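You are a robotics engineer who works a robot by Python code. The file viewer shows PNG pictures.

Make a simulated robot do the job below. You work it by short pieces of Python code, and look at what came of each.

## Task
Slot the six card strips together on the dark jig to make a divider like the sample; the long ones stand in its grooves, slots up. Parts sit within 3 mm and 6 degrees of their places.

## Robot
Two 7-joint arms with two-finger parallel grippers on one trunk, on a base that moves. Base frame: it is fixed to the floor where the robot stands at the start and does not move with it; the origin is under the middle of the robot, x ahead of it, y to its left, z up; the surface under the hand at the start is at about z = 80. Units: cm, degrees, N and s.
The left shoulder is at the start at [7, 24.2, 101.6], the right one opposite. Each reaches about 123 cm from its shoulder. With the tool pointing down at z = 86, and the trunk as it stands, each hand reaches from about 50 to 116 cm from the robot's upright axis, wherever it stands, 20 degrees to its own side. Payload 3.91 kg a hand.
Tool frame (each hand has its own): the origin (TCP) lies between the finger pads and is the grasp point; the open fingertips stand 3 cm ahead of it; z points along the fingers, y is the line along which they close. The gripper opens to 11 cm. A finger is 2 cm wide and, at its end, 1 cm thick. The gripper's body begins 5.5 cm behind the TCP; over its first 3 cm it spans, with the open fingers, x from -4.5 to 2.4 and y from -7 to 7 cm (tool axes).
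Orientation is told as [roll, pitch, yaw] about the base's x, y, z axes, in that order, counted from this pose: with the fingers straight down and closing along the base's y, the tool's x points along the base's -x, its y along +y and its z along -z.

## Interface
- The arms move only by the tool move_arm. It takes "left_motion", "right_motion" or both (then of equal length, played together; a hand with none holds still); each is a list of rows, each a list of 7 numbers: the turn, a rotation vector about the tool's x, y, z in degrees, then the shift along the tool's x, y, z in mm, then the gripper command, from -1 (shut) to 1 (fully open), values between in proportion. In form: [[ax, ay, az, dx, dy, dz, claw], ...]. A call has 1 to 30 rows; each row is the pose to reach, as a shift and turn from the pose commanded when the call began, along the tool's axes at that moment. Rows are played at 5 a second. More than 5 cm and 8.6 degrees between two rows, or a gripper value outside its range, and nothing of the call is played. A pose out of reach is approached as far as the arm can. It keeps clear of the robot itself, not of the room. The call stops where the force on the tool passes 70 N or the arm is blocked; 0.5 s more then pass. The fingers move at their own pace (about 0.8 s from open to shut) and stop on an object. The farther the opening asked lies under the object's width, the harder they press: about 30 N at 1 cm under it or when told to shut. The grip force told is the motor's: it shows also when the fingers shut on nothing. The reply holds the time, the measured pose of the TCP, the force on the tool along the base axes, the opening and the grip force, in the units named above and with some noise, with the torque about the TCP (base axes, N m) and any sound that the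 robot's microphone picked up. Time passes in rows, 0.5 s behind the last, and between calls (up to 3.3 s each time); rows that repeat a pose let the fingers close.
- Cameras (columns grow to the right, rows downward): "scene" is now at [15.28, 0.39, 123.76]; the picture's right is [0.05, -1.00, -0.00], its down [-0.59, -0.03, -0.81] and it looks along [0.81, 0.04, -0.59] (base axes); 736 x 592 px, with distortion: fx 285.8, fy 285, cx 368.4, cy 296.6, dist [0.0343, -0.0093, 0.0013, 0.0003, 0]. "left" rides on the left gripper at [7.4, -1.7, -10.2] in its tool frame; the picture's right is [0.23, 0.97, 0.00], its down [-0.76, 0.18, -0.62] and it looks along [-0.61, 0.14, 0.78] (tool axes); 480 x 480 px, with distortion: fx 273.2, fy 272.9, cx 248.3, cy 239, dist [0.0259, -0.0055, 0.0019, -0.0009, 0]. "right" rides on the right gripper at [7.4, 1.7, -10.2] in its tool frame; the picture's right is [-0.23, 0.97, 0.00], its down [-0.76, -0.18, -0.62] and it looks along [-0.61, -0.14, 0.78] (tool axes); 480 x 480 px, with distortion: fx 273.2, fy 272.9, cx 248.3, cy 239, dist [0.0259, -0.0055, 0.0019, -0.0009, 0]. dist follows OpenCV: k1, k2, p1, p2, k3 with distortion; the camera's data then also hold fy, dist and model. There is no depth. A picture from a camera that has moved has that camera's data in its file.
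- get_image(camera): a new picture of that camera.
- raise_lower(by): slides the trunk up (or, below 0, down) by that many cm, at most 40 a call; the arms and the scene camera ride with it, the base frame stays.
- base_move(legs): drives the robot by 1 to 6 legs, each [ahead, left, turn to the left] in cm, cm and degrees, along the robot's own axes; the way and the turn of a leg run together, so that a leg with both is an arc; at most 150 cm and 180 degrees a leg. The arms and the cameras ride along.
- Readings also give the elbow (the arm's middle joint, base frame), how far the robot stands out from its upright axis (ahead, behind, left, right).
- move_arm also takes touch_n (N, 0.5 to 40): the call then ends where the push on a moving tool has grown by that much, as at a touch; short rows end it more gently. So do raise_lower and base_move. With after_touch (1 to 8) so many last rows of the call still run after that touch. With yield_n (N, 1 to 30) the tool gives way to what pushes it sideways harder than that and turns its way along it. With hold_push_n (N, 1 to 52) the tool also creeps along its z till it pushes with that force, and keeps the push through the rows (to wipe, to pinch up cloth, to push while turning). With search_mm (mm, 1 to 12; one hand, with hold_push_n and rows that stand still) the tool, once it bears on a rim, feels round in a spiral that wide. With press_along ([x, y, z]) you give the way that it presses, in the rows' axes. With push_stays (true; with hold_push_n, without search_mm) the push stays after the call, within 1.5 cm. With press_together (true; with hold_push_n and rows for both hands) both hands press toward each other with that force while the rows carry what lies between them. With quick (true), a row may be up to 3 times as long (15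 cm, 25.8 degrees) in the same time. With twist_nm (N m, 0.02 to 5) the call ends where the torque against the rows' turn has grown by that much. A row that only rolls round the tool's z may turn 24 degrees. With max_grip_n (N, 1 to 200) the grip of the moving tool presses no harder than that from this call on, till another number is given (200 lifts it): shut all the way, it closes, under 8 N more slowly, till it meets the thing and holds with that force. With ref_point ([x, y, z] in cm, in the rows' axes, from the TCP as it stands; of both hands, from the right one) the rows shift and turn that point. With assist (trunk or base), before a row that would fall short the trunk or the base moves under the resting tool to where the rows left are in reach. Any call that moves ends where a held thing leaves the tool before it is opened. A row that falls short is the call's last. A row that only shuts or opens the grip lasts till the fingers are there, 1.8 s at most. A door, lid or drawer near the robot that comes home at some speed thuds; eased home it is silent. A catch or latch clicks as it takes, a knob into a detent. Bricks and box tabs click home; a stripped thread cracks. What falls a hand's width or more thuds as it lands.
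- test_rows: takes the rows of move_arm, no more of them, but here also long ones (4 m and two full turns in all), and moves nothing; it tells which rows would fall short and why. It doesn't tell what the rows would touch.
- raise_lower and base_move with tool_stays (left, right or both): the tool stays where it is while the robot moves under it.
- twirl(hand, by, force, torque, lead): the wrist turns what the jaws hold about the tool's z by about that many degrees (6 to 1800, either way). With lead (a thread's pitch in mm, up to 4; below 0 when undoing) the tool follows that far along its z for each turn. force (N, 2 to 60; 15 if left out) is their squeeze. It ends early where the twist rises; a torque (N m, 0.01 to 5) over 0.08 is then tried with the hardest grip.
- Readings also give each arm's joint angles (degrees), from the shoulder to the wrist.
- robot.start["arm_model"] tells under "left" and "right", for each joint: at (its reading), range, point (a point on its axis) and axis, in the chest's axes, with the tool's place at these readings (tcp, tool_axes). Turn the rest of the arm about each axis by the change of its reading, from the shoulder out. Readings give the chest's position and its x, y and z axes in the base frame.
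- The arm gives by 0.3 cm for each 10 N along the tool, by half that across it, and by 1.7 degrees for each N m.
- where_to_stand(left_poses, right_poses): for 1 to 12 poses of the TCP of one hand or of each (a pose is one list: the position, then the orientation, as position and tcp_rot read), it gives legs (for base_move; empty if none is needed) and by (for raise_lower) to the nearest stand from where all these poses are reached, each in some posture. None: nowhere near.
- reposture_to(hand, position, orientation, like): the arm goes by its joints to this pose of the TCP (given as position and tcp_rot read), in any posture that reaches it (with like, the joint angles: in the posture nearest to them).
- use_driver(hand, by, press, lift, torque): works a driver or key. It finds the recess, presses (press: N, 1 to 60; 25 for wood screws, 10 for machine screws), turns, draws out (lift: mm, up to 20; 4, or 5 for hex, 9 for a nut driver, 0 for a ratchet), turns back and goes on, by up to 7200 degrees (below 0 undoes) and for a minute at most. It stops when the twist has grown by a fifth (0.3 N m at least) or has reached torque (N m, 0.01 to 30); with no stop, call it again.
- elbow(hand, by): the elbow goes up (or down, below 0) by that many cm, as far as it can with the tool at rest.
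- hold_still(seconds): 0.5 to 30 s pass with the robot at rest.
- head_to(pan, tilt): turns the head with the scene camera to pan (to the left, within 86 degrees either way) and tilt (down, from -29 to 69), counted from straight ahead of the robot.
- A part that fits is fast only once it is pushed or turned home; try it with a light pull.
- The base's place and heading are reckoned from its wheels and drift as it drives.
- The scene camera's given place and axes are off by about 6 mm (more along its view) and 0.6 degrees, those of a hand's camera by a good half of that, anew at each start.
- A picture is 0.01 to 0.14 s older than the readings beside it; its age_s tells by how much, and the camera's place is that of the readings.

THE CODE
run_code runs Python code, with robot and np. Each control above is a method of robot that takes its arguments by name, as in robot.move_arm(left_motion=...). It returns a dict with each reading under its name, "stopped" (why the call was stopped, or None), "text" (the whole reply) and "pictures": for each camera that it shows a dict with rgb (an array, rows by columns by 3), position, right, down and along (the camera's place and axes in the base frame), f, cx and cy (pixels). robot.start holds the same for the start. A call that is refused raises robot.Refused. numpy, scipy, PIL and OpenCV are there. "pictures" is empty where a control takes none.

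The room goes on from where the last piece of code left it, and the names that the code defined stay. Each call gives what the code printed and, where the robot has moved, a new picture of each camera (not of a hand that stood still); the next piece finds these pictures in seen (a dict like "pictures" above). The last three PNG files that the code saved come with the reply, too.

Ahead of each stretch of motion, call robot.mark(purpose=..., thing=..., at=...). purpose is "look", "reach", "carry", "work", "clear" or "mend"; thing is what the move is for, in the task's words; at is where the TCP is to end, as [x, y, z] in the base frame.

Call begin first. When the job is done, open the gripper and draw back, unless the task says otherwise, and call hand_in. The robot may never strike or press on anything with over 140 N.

Request:
begin()

```text
The code runs in /workdir/runs/start0.
t: 0.0
left_position: [61.19, 19.08, 113.65]
left_tcp_rot: [0.0, 0.2, 0.0]
left_contact_force: [0.3, 0.4, -0.2]
left_ft_torque: [0.0, 0.01, 0.02]
left_gripper_width: 10.99
left_grip_force: 0.0
left_joint angles: [101.0, 46.9, -65.5, 115.3, -67.9, 115.2, -104.9]
left_elbow: [45.32, 61.63, 110.29]
right_position: [57.49, -28.45, 105.0]
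right_tcp_rot: [0.0, 0.2, 0.1]
right_contact_force: [0.5, -0.6, -0.7]
right_ft_torque: [0.01, -0.03, 0.01]
right_gripper_width: 11.0
right_grip_force: 0.0
right_joint angles: [87.5, 59.0, -57.4, 125.0, -72.9, 115.2, -110.6]
right_elbow: [37.72, -69.03, 102.15]
trunk travel left (down, up): [-46.1, 47.9]
robot x, y, heading: [-0.08, -0.08, -0.3]
stands out: [66.8, 27.0, 70.5, 78.3]
chest position: [0.86, -0.08, 101.55]
chest axes: [[1.0, 0.0, -0.0085], [0.0, 1.0, 0.0007], [0.0085, -0.0007, 1.0]]
head pan, tilt: [2.9, 35.6]
at 0 s; pictures: scene, right, left
```

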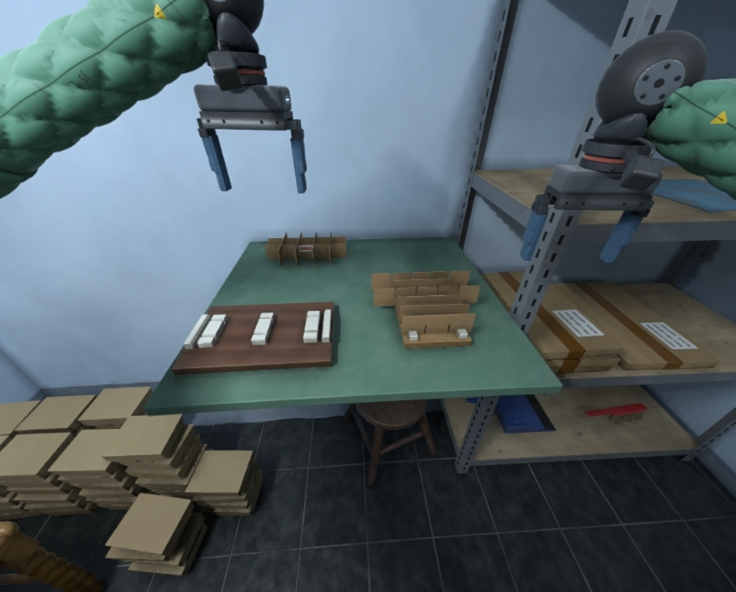

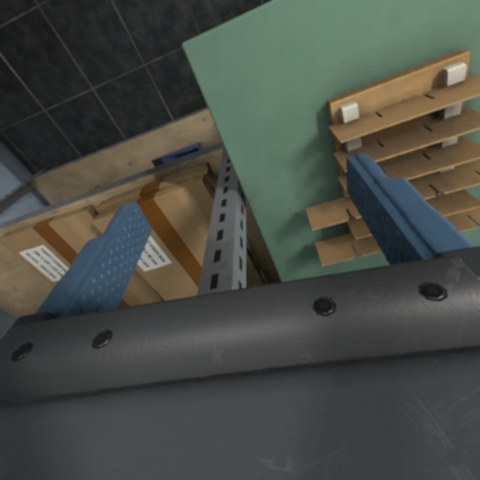

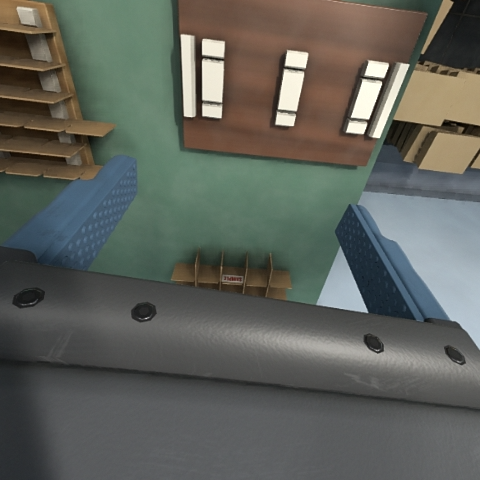

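```python
from PIL import Image
import cv2
print(robot.start.keys())
P=robot.start['pictures']
for k,v in P.items():
    print(k,{a:(b if a!='rgb' else b.shape) for a,b in v.items()})
print(robot.start['arm_model'])
def crop(pic,x0,y0,x1,y1,s,name):
    im=Image.fromarray(np.asarray(pic['rgb']).astype(np.uint8)).crop((x0,y0,x1,y1)).resize(((x1-x0)*s,(y1-y0)*s),Image.BICUBIC); im.save(name)
crop(P['scene'],160,280,350,390,6,'a.png')
crop(P['scene'],355,255,495,365,8,'b.png')
crop(P['scene'],255,220,360,280,10,'c.png')
```

```text
dict_keys(['stopped', 'text', 't', 'left_position', 'left_tcp_rot', 'left_contact_force', 'left_ft_torque', 'left_gripper_width', 'left_grip_force', 'left_joint angles', 'left_elbow', 'right_position', 'right_tcp_rot', 'right_contact_force', 'right_ft_torque', 'right_gripper_width', 'right_grip_force', 'right_joint angles', 'right_elbow', 'trunk travel left (down, up)', 'robot x, y, heading', 'stands out', 'chest position', 'chest axes', 'head pan, tilt', 'pictures', 'arm_model'])
scene {'position': array([ 15.28,   0.39, 123.76]), 'right': array([ 0.0512, -0.9987, -0.0011]), 'down': array([-0.589 , -0.0293, -0.8076]), 'along': array([ 0.8065,  0.042 , -0.5897]), 'f': 285.8, 'cx': 368.4, 'cy': 296.6, 'fy': 285.0, 'dist': array([ 0.0343, -0.0093,  0.0013,  0.0003,  0.    ]), 'model': 'radial', 'age_s': 0.039, 'rgb': (592, 736, 3)}
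right {'position': array([ 50.25, -26.73, 115.31]), 'right': array([ 2.271e-01,  9.739e-01, -5.000e-04]), 'down': array([ 0.7623, -0.1774,  0.6225]), 'along': array([ 0.6061, -0.1418, -0.7826]), 'f': 273.2, 'cx': 248.3, 'cy': 239.0, 'fy': 272.9, 'dist': array([ 0.0259, -0.0055,  0.0019, -0.0009,  0.    ]), 'model': 'radial', 'age_s': 0.025, 'rgb': (480, 480, 3)}
left {'position': array([ 53.8 ,  17.43, 123.84]), 'right': array([-0.2264,  0.9741,  0.0017]), 'down': array([0.762 , 0.176 , 0.6232]), 'along': array([ 0.6067,  0.1424, -0.7821]), 'f': 273.2, 'cx': 248.3, 'cy': 239.0, 'fy': 272.9, 'dist': array([ 0.0259, -0.0055,  0.0019, -0.0009,  0.    ]), 'model': 'radial', 'age_s': 0.022, 'rgb': (480, 480, 3)}
{'left': {'at': [101.02, 46.9, -65.46, 115.32, -67.92, 115.19, -104.94], 'range': [[-66.0, 170.0], [-23.0, 147.0], [-147.0, 147.0], [2.0, 144.0], [-164.0, 164.0], [-115.0, 115.0], [-172.0, 172.0]], 'point': [[6.13, 15.66, 0.12], [6.13, 24.32, 0.11], [17.0, 36.17, 2.31], [44.45, 61.5, 9.46], [51.23, 49.01, 17.64], [58.94, 19.34, 32.23], [59.02, 19.34, 26.73]], 'axis': [[0.0, -1.0, 0.0007], [-0.1994, 0.0007, 0.9799], [-0.6696, -0.7302, -0.1358], [0.4785, -0.2843, -0.8308], [-0.227, 0.8739, -0.4299], [0.9659, 0.2585, 0.0153], [-0.016, 0.0006, 0.9999]], 'slides': [False, False, False, False, False, False, False], 'tcp': [59.24, 19.33, 13.23], 'tool_axes': [[-0.9999, -0.0008, -0.016], [-0.0008, 1.0, -0.0006], [0.016, -0.0006, -0.9999]]}, 'right': {'at': [87.51, 58.99, -57.43, 125.03, -72.91, 115.18, -110.56], 'range': [[-66.0, 170.0], [-23.0, 147.0], [-147.0, 147.0], [2.0, 144.0], [-164.0, 164.0], [-115.0, 115.0], [-172.0, 172.0]], 'point': [[6.13, -15.52, 0.14], [6.13, -24.18, 0.14], [14.49, -38.09, -0.14], [36.73, -68.92, 1.1], [44.84, -57.05, 9.01], [55.39, -28.27, 23.59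], [55.48, -28.28, 18.09]], 'axis': [[0.0, -1.0, 0.0007], [-0.0349, -0.0007, -0.9994], [0.5149, -0.8571, -0.0174], [-0.4317, -0.2768, 0.8585], [0.3108, 0.8478, 0.4296], [-0.9362, 0.3511, -0.0154], [0.016, -0.0011, -0.9999]], 'slides': [False, False, False, False, False, False, False], 'tcp': [55.69, -28.29, 4.59], 'tool_axes': [[-0.9999, -0.0001, -0.016], [-0.0001, 1.0, -0.0011], [0.016, -0.0011, -0.9999]]}}
at 0 s; pictures: a.png, b.png, c.png
```

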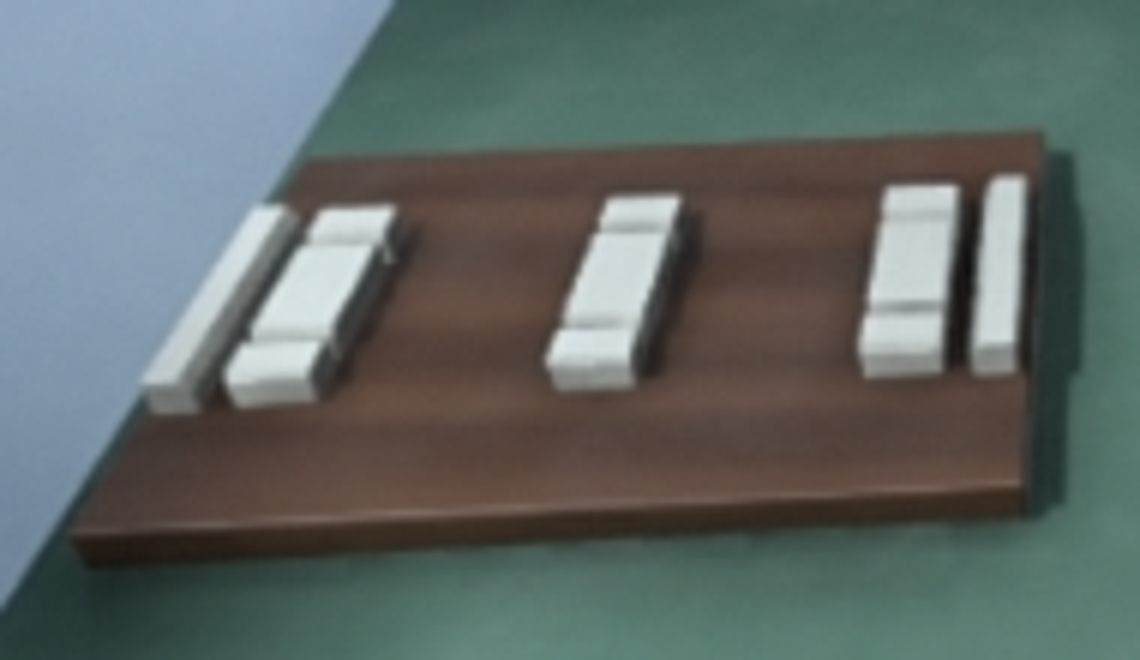

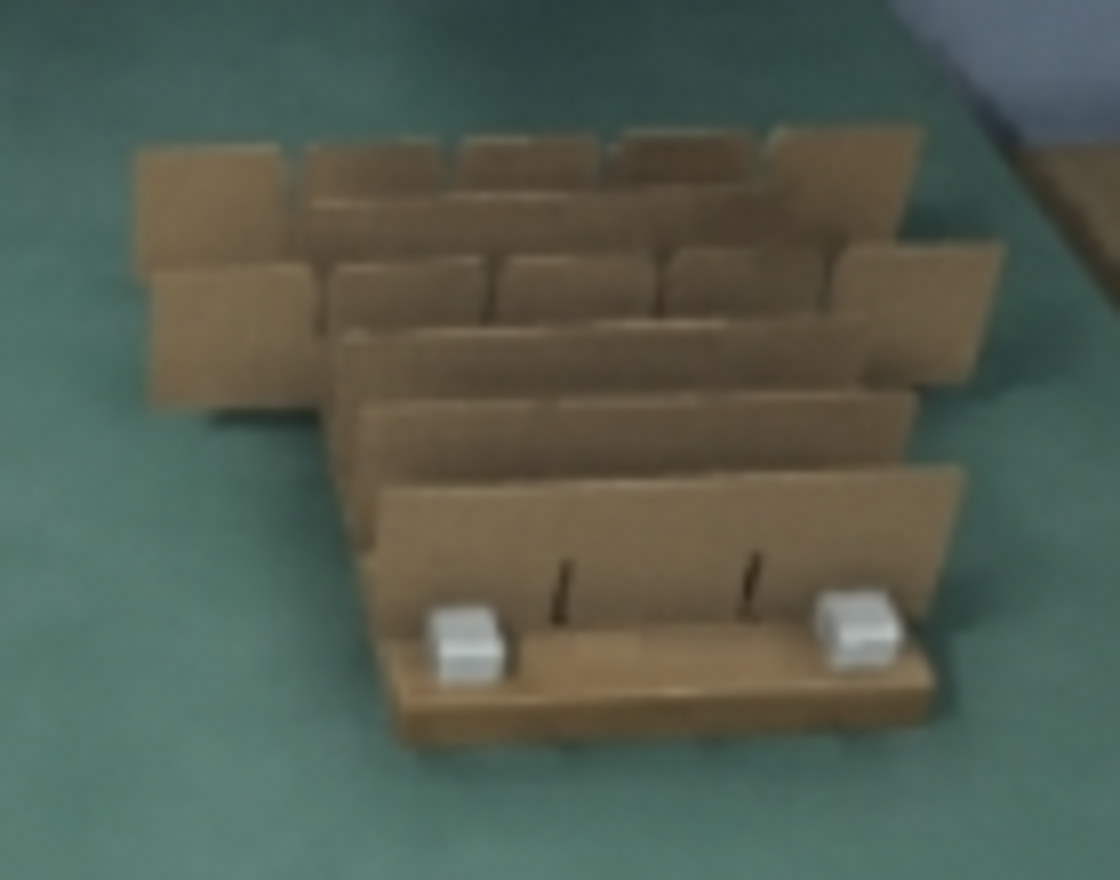

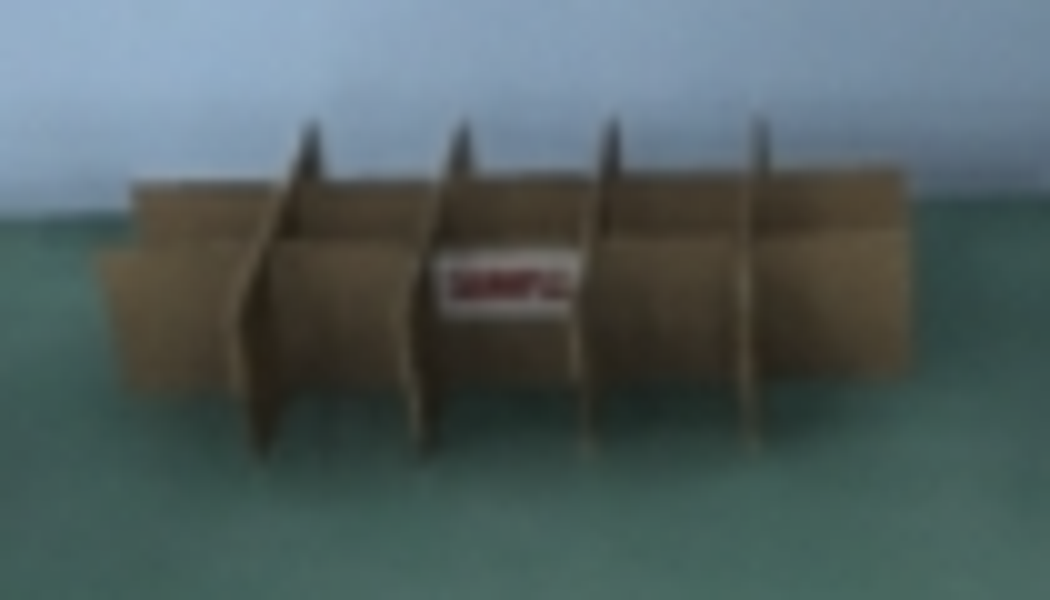

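```python
crop(P['left'],165,0,440,180,4,'a.png')
crop(P['left'],0,0,140,200,6,'b.png')
crop(P['right'],290,40,480,280,5,'c.png')
```

```text
at 0 s; pictures: a.png, b.png, c.png
```

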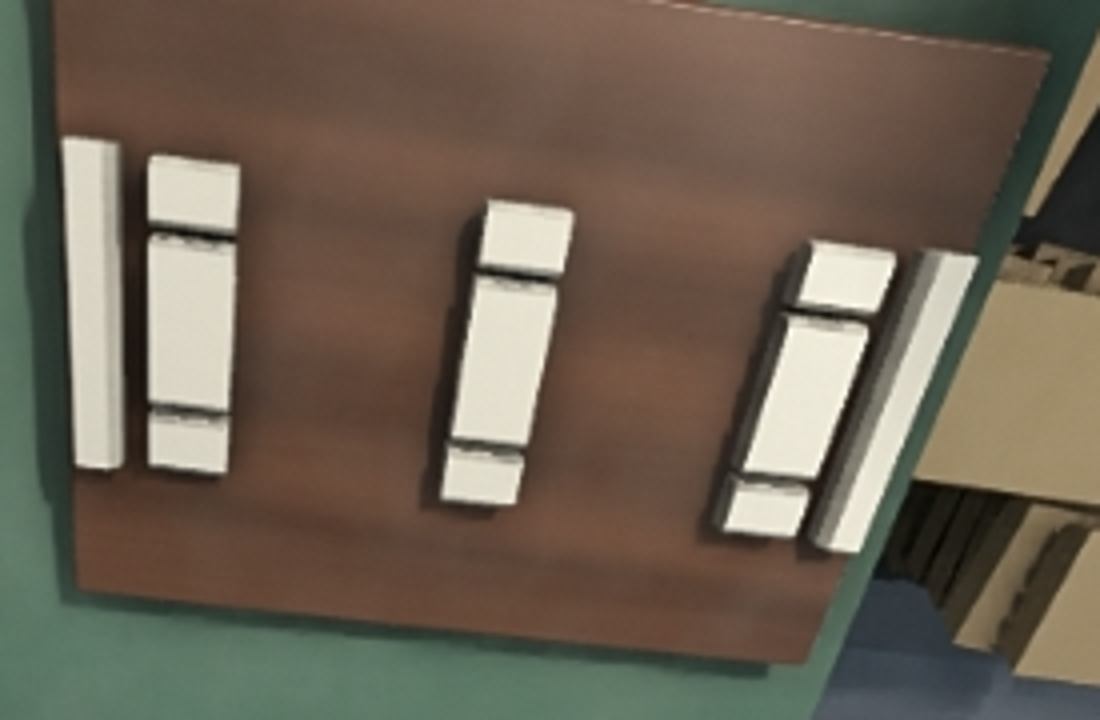

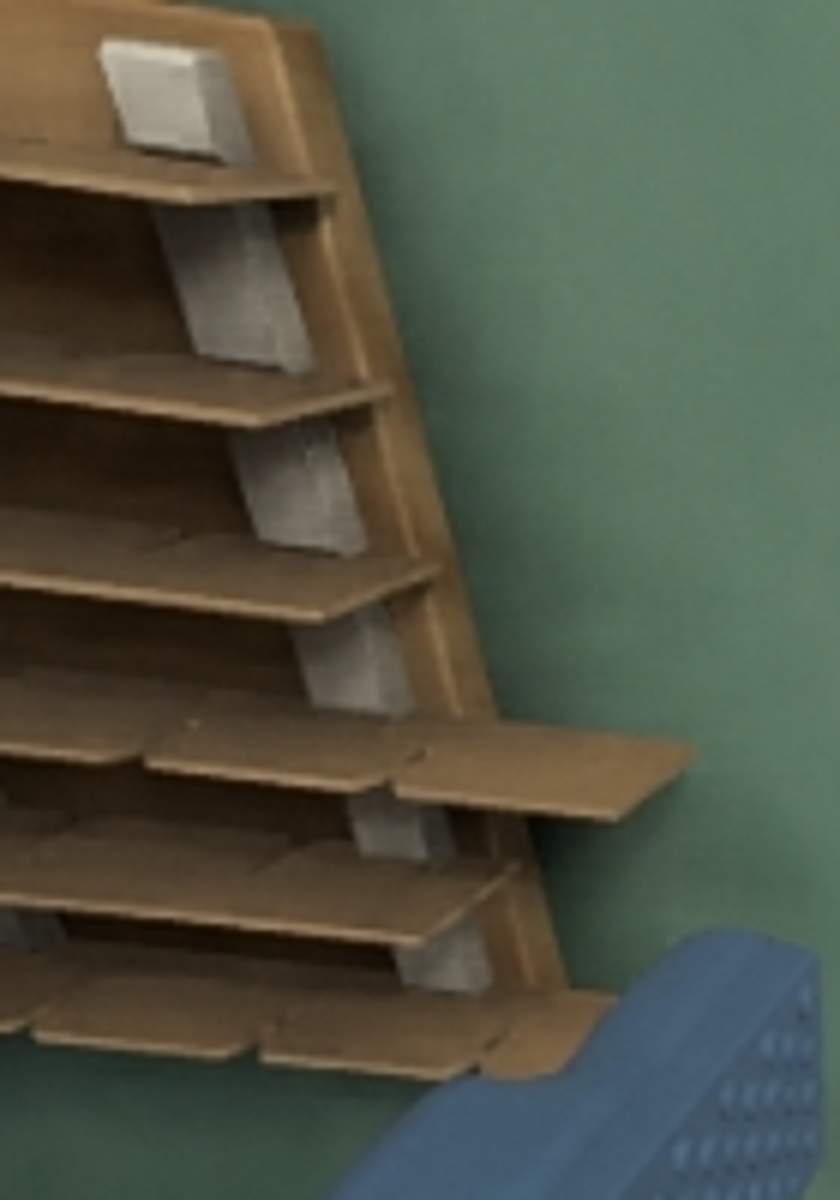

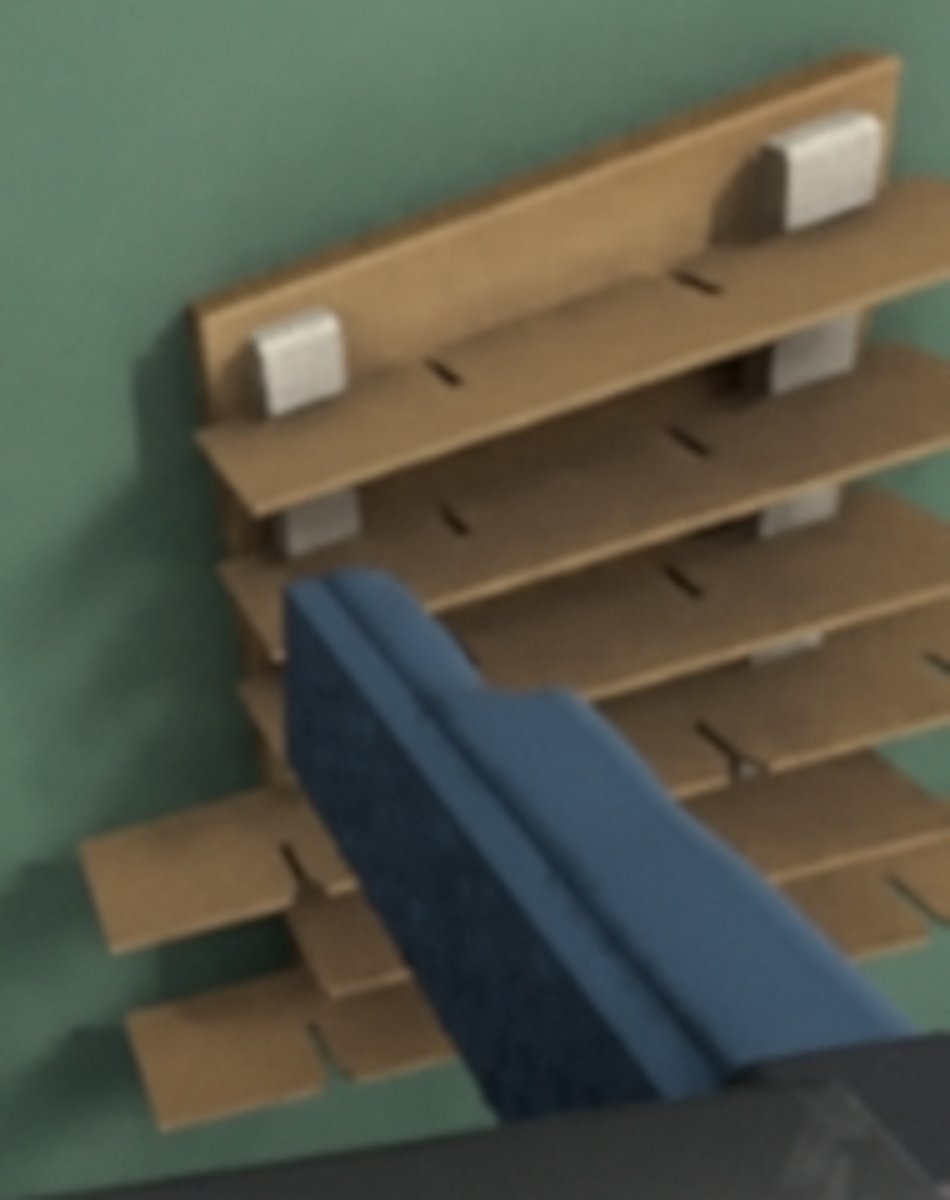

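```python
from scipy.spatial.transform import Rotation as Rot
from scipy.optimize import least_squares
def KD(p):
    return np.array([[p['f'],0,p['cx']],[0,p['fy'],p['cy']],[0,0,1.]]),np.array(p['dist'],float)
def Rc(p):
    M=np.stack([p['right'],p['down'],p['along']],1).astype(float)
    u,s,vt=np.linalg.svd(M); return u@vt
def ray(p,uv):
    K,D=KD(p)
    n=cv2.undistortPoints(np.array(uv,float).reshape(1,1,2),K,D).ravel()
    d=Rc(p)@np.array([n[0],n[1],1]); return np.array(p['position'],float),d/np.linalg.norm(d)
def onz(p,uv,z):
    o,d=ray(p,uv); return o+d*(z-o[2])/d[2]
def proj(p,X):
    X=np.atleast_2d(np.array(X,float)); K,D=KD(p)
    c=(X-np.array(p['position']))@Rc(p)
    return cv2.projectPoints(c,np.zeros(3),np.zeros(3),K,D)[0].reshape(-1,2)
def tri(obs):
    A=np.zeros((3,3));b=np.zeros(3)
    for p,uv in obs:
        o,d=ray(p,uv);M=np.eye(3)-np.outer(d,d);A+=M;b+=M@o
    X=np.linalg.solve(A,b)
    return X.round(2),[ (proj(p,X)[0]-uv).round(1).tolist() for p,uv in obs]
def avgpic(cam,n=8):
    ps=[robot.get_image(camera=cam)['pictures'][cam] for i in range(n)]
    p=dict(ps[0]); p['rgb']=np.mean([np.asarray(q['rgb'],float) for q in ps],0)
    for k in ['position','right','down','along']: p[k]=np.mean([q[k] for q in ps],0)
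    return p
np.set_printoptions(precision=3,suppress=True)
def cv(x0,y0,s): return lambda u,v:np.array([x0+u/s-.5,y0+v/s-.5])
sj=cv(160,280,6); lj=cv(165,0,4); sr=cv(355,255,8); lr=cv(0,0,6); rr=cv(290,40,5)
S,L,R=P['scene'],P['left'],P['right']
print('jig near-left',tri([(S,sj(70,535)),(L,lj(1049,52))]))
print('jig far-left',tri([(S,sj(307,158)),(L,lj(805,663))]))
print('jig far-right',tri([(S,sj(1043,131)),(L,lj(78,589))]))
print('stop R far right top',tri([(S,sj(1027,176)),(L,lj(76,466))]))
print('block mid far right top',tri([(S,sj(681,195)),(L,lj(441,499))]))
print('block mid far left top',tri([(S,sj(607,198)),(L,lj(516,505))]))
print('rack near left',tri([(S,sr(405,708)),(L,lr(270,22)),(R,rr(900,60))]))
print('rack near right',tri([(S,sr(935,685)),(R,rr(200,320))]))
print('s1 top left',tri([(S,sr(383,490)),(L,lr(188,198))]))
print('s1 top right',tri([(S,sr(964,468)),(R,rr(255,515))]))
print('s2 top left',tri([(S,sr(360,405)),(L,lr(255,423))]))
print('s3 top left',tri([(S,sr(338,332)),(L,lr(322,618))]))
print('L4 top left',tri([(S,sr(150,270)),(L,lr(615,820))]))
print('L4 bot left',tri([(S,sr(150,410)),(L,lr(697,745))]))
print('L4 top right',tri([(S,sr(1005,243)),(R,rr(113,952))]))
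print('L4 bot right',tri([(S,sr(970,382)),(R,rr(80,845))]))
print('s5 top left',tri([(S,sr(310,203)),(L,lr(418,943))]))
print('L6 top right',tri([(S,sr(924,126)),(R,rr(165,1130))]))
print('L6 top left',onz(S,sr(135,150),87.5))
```

```text
jig near-left (array([48.44, 37.95, 81.91]), [[1.4, 0.0], [2.2, -0.5]])
jig far-left (array([67.26, 40.35, 81.7 ]), [[0.9, 0.0], [1.3, -0.0]])
jig far-right (array([70.74, 11.57, 81.66]), [[1.3, -0.6], [2.1, -0.7]])
stop R far right top (array([65.81, 11.35, 83.21]), [[1.2, -0.6], [2.1, -0.6]])
block mid far right top (array([64.02, 24.03, 83.16]), [[1.3, -0.3], [2.0, -0.4]])
block mid far left top (array([63.61, 26.67, 83.23]), [[1.3, -0.2], [1.9, -0.3]])
rack near left (array([57.82, -5.37, 81.3 ]), [[2.0, -0.9], [4.0, 0.6], [1.0, -1.1]])
rack near right (array([ 59.82, -19.14,  80.48]), [[0.5, 0.5], [1.0, 0.7]])
s1 top left (array([60.09, -4.42, 86.72]), [[1.4, -1.1], [3.6, -0.8]])
s1 top right (array([ 62.49, -19.36,  85.77]), [[0.2, 0.2], [0.5, 0.4]])
s2 top left (array([63.45, -3.98, 86.85]), [[1.4, -1.1], [3.6, -0.9]])
s3 top left (array([66.81, -3.5 , 86.8 ]), [[1.4, -1.1], [3.4, -1.0]])
L4 top left (array([69.7 ,  1.77, 86.71]), [[1.4, -1.1], [3.1, -1.1]])
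L4 bot left (array([69.54,  1.71, 81.71]), [[1.4, -1.0], [2.8, -0.9]])
L4 top right (array([ 73.77, -23.34,  85.47]), [[-0.0, -0.0], [-0.0, -0.0]])
L4 bot right (array([ 73.55, -23.37,  80.38]), [[0.0, 0.0], [0.0, 0.0]])
s5 top left (array([73.68, -2.88, 86.64]), [[1.3, -1.2], [3.1, -1.2]])
L6 top right (array([ 80.64, -22.48,  85.54]), [[-0.3, -0.4], [-0.6, -0.7]])
L6 top left [74.516  2.745 87.5  ]
at 0 s; pictures: none, as the robot has not moved
```

```python
R0=np.diag([-1.,1,-1])
def Rtool(rpy): return Rot.from_euler('xyz',rpy,degrees=True).as_matrix()@R0
def snap(cam,n=8):
    rs=[robot.get_image(camera=cam) for i in range(n)]
    ps=[r['pictures'][cam] for r in rs]
    p=dict(ps[0]); p['rgb']=np.mean([np.asarray(q['rgb'],float) for q in ps],0)
    for k in ['position','right','down','along']: p[k]=np.mean([q[k] for q in ps],0)
    p['sd']=np.std([q['position'] for q in ps],0),np.std([q['along'] for q in ps],0)
    p['raw']=rs[0]
    return p
L0=snap('left',12);S0=snap('scene',12);Rr0=snap('right',12)
print(L0['raw'].keys(), L0['raw']['text'])
for p in (L0,S0,Rr0): print(p['position'],p['along'],p['sd'])
def rows_to(p0,R_0,wps,claw0):
    pass
p0=np.array(robot.start['left_position']);Ra=Rtool(robot.start['left_tcp_rot'])
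def row(p0,Ra,p,rpy,c):
    return list(Rot.from_matrix(Ra.T@Rtool(rpy)).as_rotvec(degrees=True))+list(Ra.T@(np.array(p)-p0)*10)+[c]
for yaw in (99,-81):
    rows=[row(p0,Ra,p,[0,0,y],0) for p,y in [((77.5,-10,95),yaw),((77.5,-10,87),yaw),((77.5,-10,95),yaw),((62,25,95),yaw),((62,25,87),yaw),((61,-12,95),yaw),((61,-12,87),yaw),((59,32,95),7),((59,32,87),7),((60,17,87),7)]]
    print(yaw,robot.test_rows(left_motion=rows)['text'])
crop(L0,165,0,440,180,4,'a.png')
crop(L0,160,235,305,310,8,'b.png')
crop(S0,355,255,495,365,8,'c.png')
```

```text
dict_keys(['stopped', 'text', 'taken', 'pictures']) taken
[ 53.8   17.43 123.84] [ 0.607  0.142 -0.782] (array([0., 0., 0.]), array([0., 0., 0.]))
[ 15.28   0.39 123.76] [ 0.806  0.042 -0.59 ] (array([0., 0., 0.]), array([0., 0., 0.]))
[ 50.25 -26.73 115.31] [ 0.606 -0.142 -0.783] (array([0., 0., 0.]), array([0., 0., 0.]))
99 every row is in reach
-81 left hand would fall short: row 1, 2, 3, 4, 5, 6 (row 1: joint 7 at its end (1 is at the shoulder); short by 6.4 cm and 13.0 degrees; another posture of the arm reaches the last pose; with assist the robot looks for a place from which the rows are in reach)
at 0 s; pictures: scene, a.png, b.png, c.png
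```

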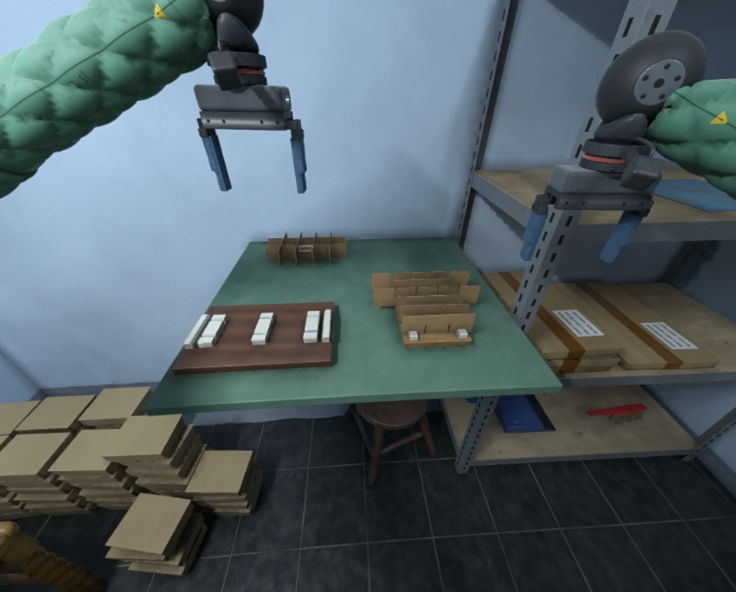

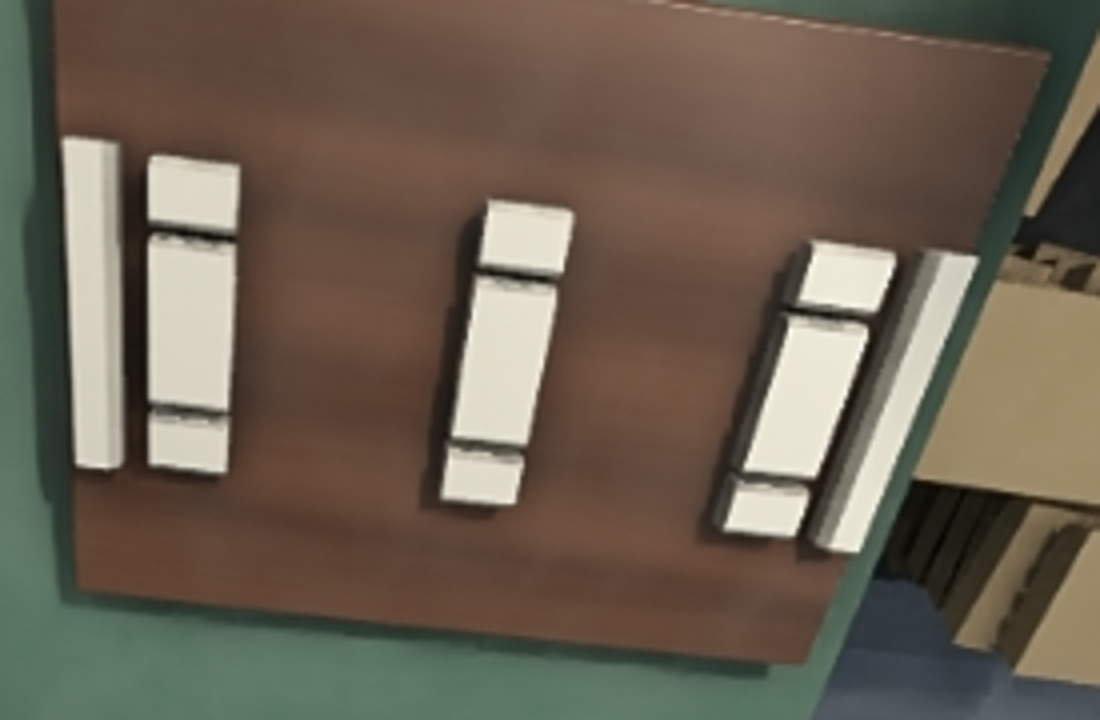

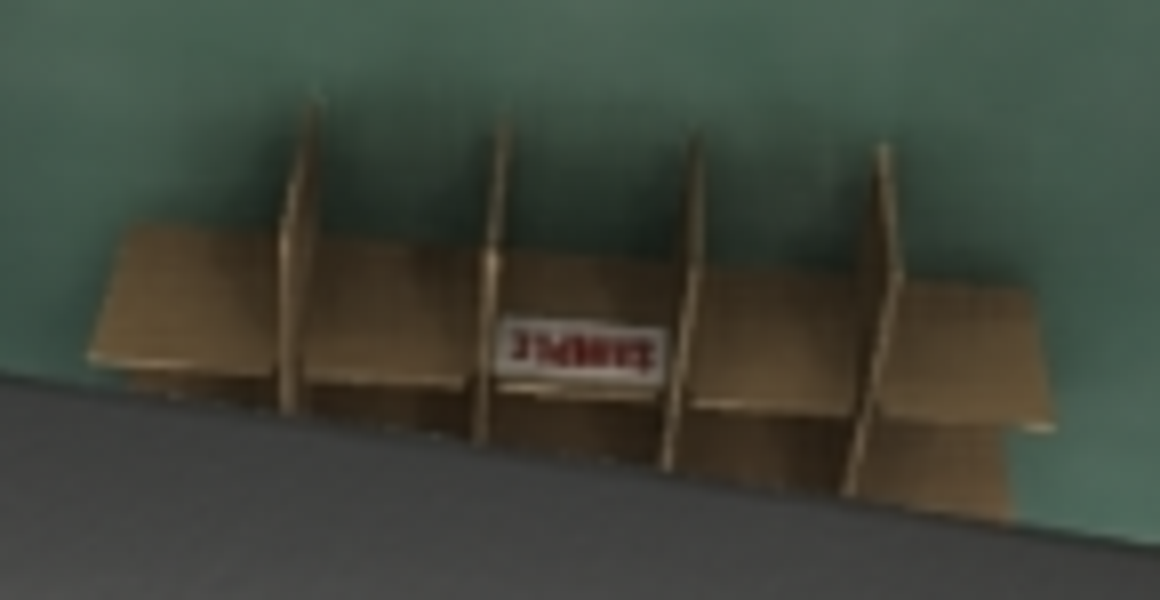

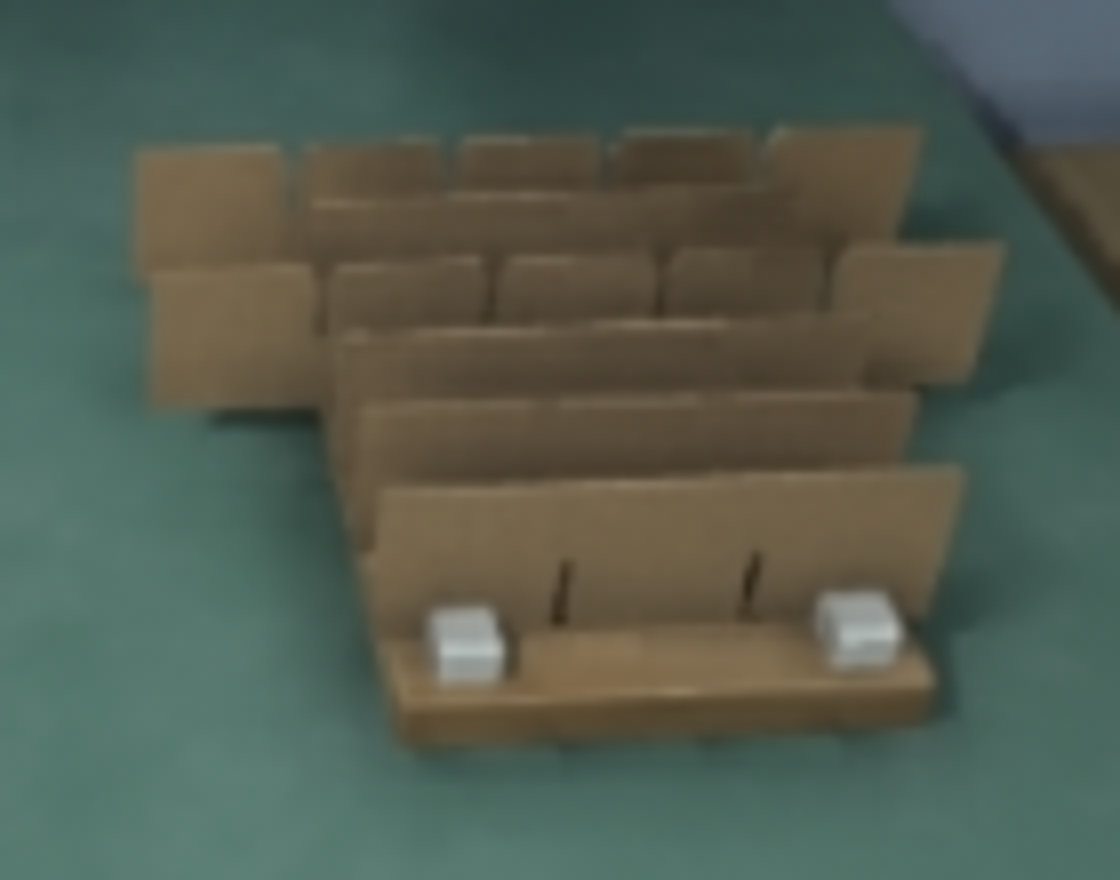

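```python
CM=np.stack([[0.23,0.97,0],[-0.76,0.18,-0.62],[-0.61,0.14,0.78]],1)
# nominal mount
cam_t=np.array([7.4,-1.7,-10.2])
cmd={'p':np.array([61.2,19.12,113.65]),'R':Rtool([0,0,0]),'w':11.0}
LOG=[]
def claw(w): return float(np.clip(w/5.5-1,-1,1))
def mkrows(poses):
    out=[]
    for p,Rm,w in poses:
        out.append([float(x) for x in Rot.from_matrix(cmd['R'].T@Rm).as_rotvec(degrees=True)]+[float(x) for x in cmd['R'].T@(np.array(p)-cmd['p'])*10]+[claw(w)])
    return out
def brief(r):
    print({k:r[k] for k in r if k.startswith('left_') and k not in('left_elbow',)},'t',r.get('t'),'stopped',r['stopped'],[ (k,r[k]) for k in r if 'sound' in k or 'mean' in k])
def play(poses,**kw):
    r=robot.move_arm(left_motion=mkrows(poses),**kw)
    if r['stopped'] is None:
        cmd['p'],cmd['R'],cmd['w']=np.array(poses[-1][0],float),poses[-1][1],poses[-1][2]
    else:
        cmd['p']=np.array(r['left_position'],float); cmd['R']=Rtool(r['left_tcp_rot'])
    LOG.append((dict(cmd),r)); brief(r); return r
def ease(n):
    s=np.arange(1,n+1)/n; return s*s*(3-2*s)
def line(p,Rm,w,n,e=True):
    rv=Rot.from_matrix(cmd['R'].T@Rm).as_rotvec()
    ss=ease(n) if e else np.arange(1,n+1)/n
    return [(cmd['p']+(np.array(p)-cmd['p'])*s,cmd['R']@Rot.from_rotvec(rv*s).as_matrix(),cmd['w']+(w-cmd['w'])*s) for s in ss]
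robot.mark(purpose='reach',thing='far long card strip',at=[78.2,-10,93])
r=play(line([78.2,-10,93],Rtool([0,0,97.5]),2.4,19))
print(r['text'])
L1=snap('left',8)
print({k:L1[k] for k in ['position','right','down','along']})
crop(L1,0,0,480,480,2,'a.png')
```

```text
{'left_position': [78.05, -9.9, 93.13], 'left_tcp_rot': [-0.1, 0.0, 97.6], 'left_contact_force': [0.2, -1.0, 0.0], 'left_ft_torque': [0.0, 0.01, 0.02], 'left_gripper_width': 2.39, 'left_grip_force': 0.0, 'left_joint angles': [106.1, 17.1, -99.1, 90.5, -75.2, 85.5, -10.7]} t 5.0 stopped None []
t: 5.0
left_position: [78.05, -9.9, 93.13]
left_tcp_rot: [-0.1, 0.0, 97.6]
left_contact_force: [0.2, -1.0, 0.0]
left_ft_torque: [0.0, 0.01, 0.02]
left_gripper_width: 2.39
left_grip_force: 0.0
left_joint angles: [106.1, 17.1, -99.1, 90.5, -75.2, 85.5, -10.7]
left_elbow: [57.97, 36.74, 115.91]
right_position: [57.49, -28.49, 104.95]
right_tcp_rot: [0.1, 0.2, 0.1]
right_contact_force: [0.3, 0.3, 0.5]
right_ft_torque: [0.0, 0.01, 0.02]
right_gripper_width: 11.0
right_grip_force: 0.0
right_joint angles: [87.6, 58.8, -57.4, 125.2, -72.8, 115.3, -110.2]
right_elbow: [37.67, -69.03, 102.21]
left joints allow a turn about the tool's z of: [160.0, -210.0]
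trunk travel left (down, up): [-46.1, 47.9]
robot x, y, heading: [-0.08, -0.08, -0.3]
stands out: [83.9, 27.0, 44.5, 78.4]
chest position: [1.0, -0.27, 101.49]
chest axes: [[1.0, 0.0, -0.0097], [0.0, 1.0, 0.0028], [0.0097, -0.0028, 0.9999]]
head pan, tilt: [2.9, 35.6]
{'position': array([ 80.73, -16.91, 103.32]), 'right': array([-0.935, -0.355, -0.003]), 'down': array([-0.279,  0.73 ,  0.623]), 'along': array([-0.219,  0.584, -0.782])}
at 5 s; pictures: scene, left, a.png
```

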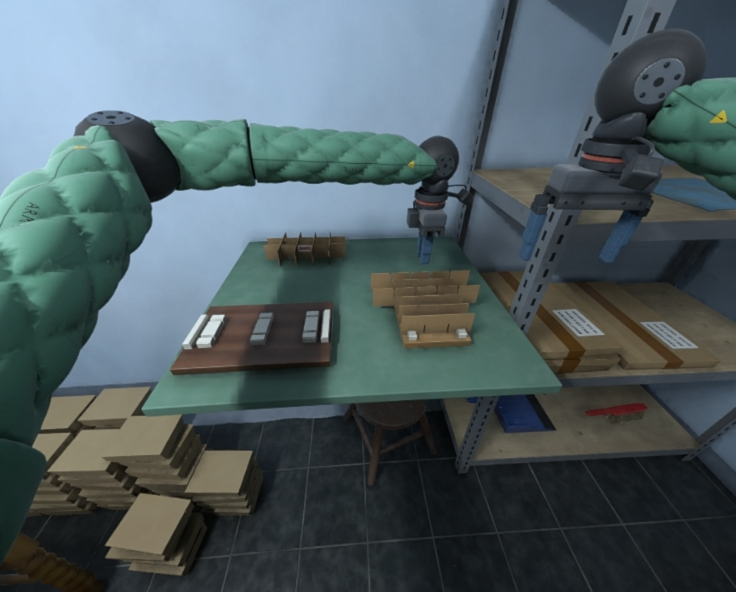

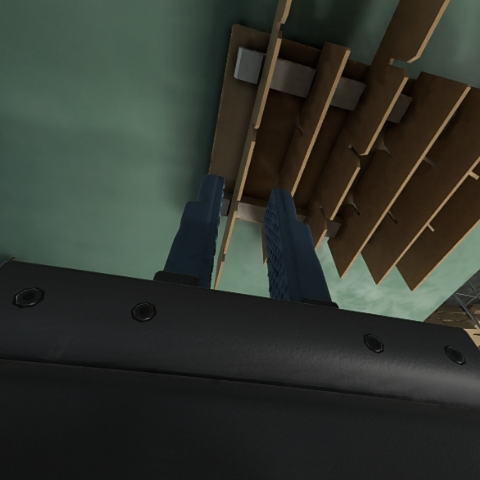

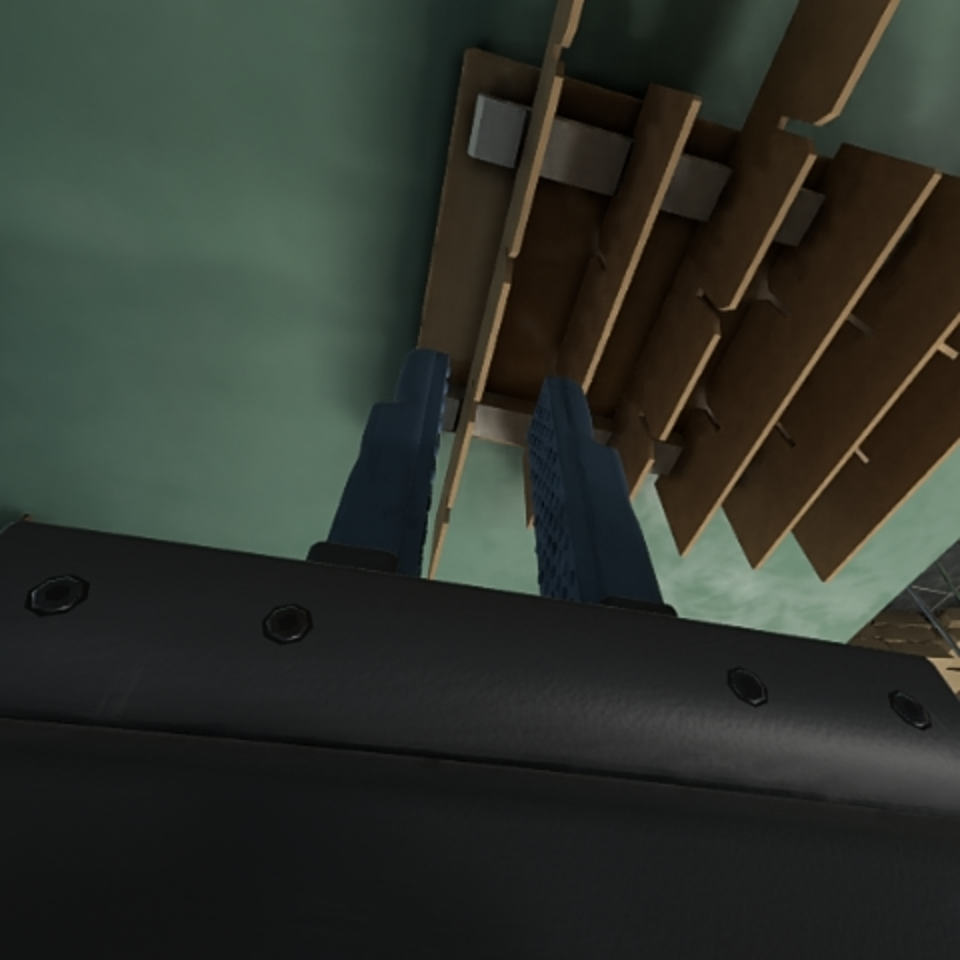

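```python
def cropg(pic,x0,y0,x1,y1,s,name,g=0.6,segs=None,pts=None):
    a=np.asarray(pic['rgb'],float)/255
    a=(np.clip(a,0,1)**g*255).astype(np.float32)[y0:y1,x0:x1]
    im=np.clip(cv2.resize(a,None,fx=s,fy=s,interpolation=cv2.INTER_CUBIC),0,255).astype(np.uint8).copy()
    T=lambda q:tuple(int(round(v*16)) for v in ((np.array(q)+.5-[x0,y0])*s-.5))
    if segs is not None:
        for sg in segs:
            for a_,b_ in zip(sg[:-1],sg[1:]):
                if np.abs(a_).max()<3000 and np.abs(b_).max()<3000: cv2.line(im,T(a_),T(b_),(255,0,0),1,cv2.LINE_AA,4)
    if pts is not None:
        for q in pts: cv2.circle(im,T(q),32,(0,255,255),-1,cv2.LINE_AA,4)
    Image.fromarray(im).save(name)
cropg(L1,210,0,370,160,7,'a.png')
cropg(L1,170,150,330,310,7,'b.png',0.5)
cropg(L1,300,60,480,300,5,'c.png')
```

```text
at 5 s; pictures: a.png, b.png, c.png
```

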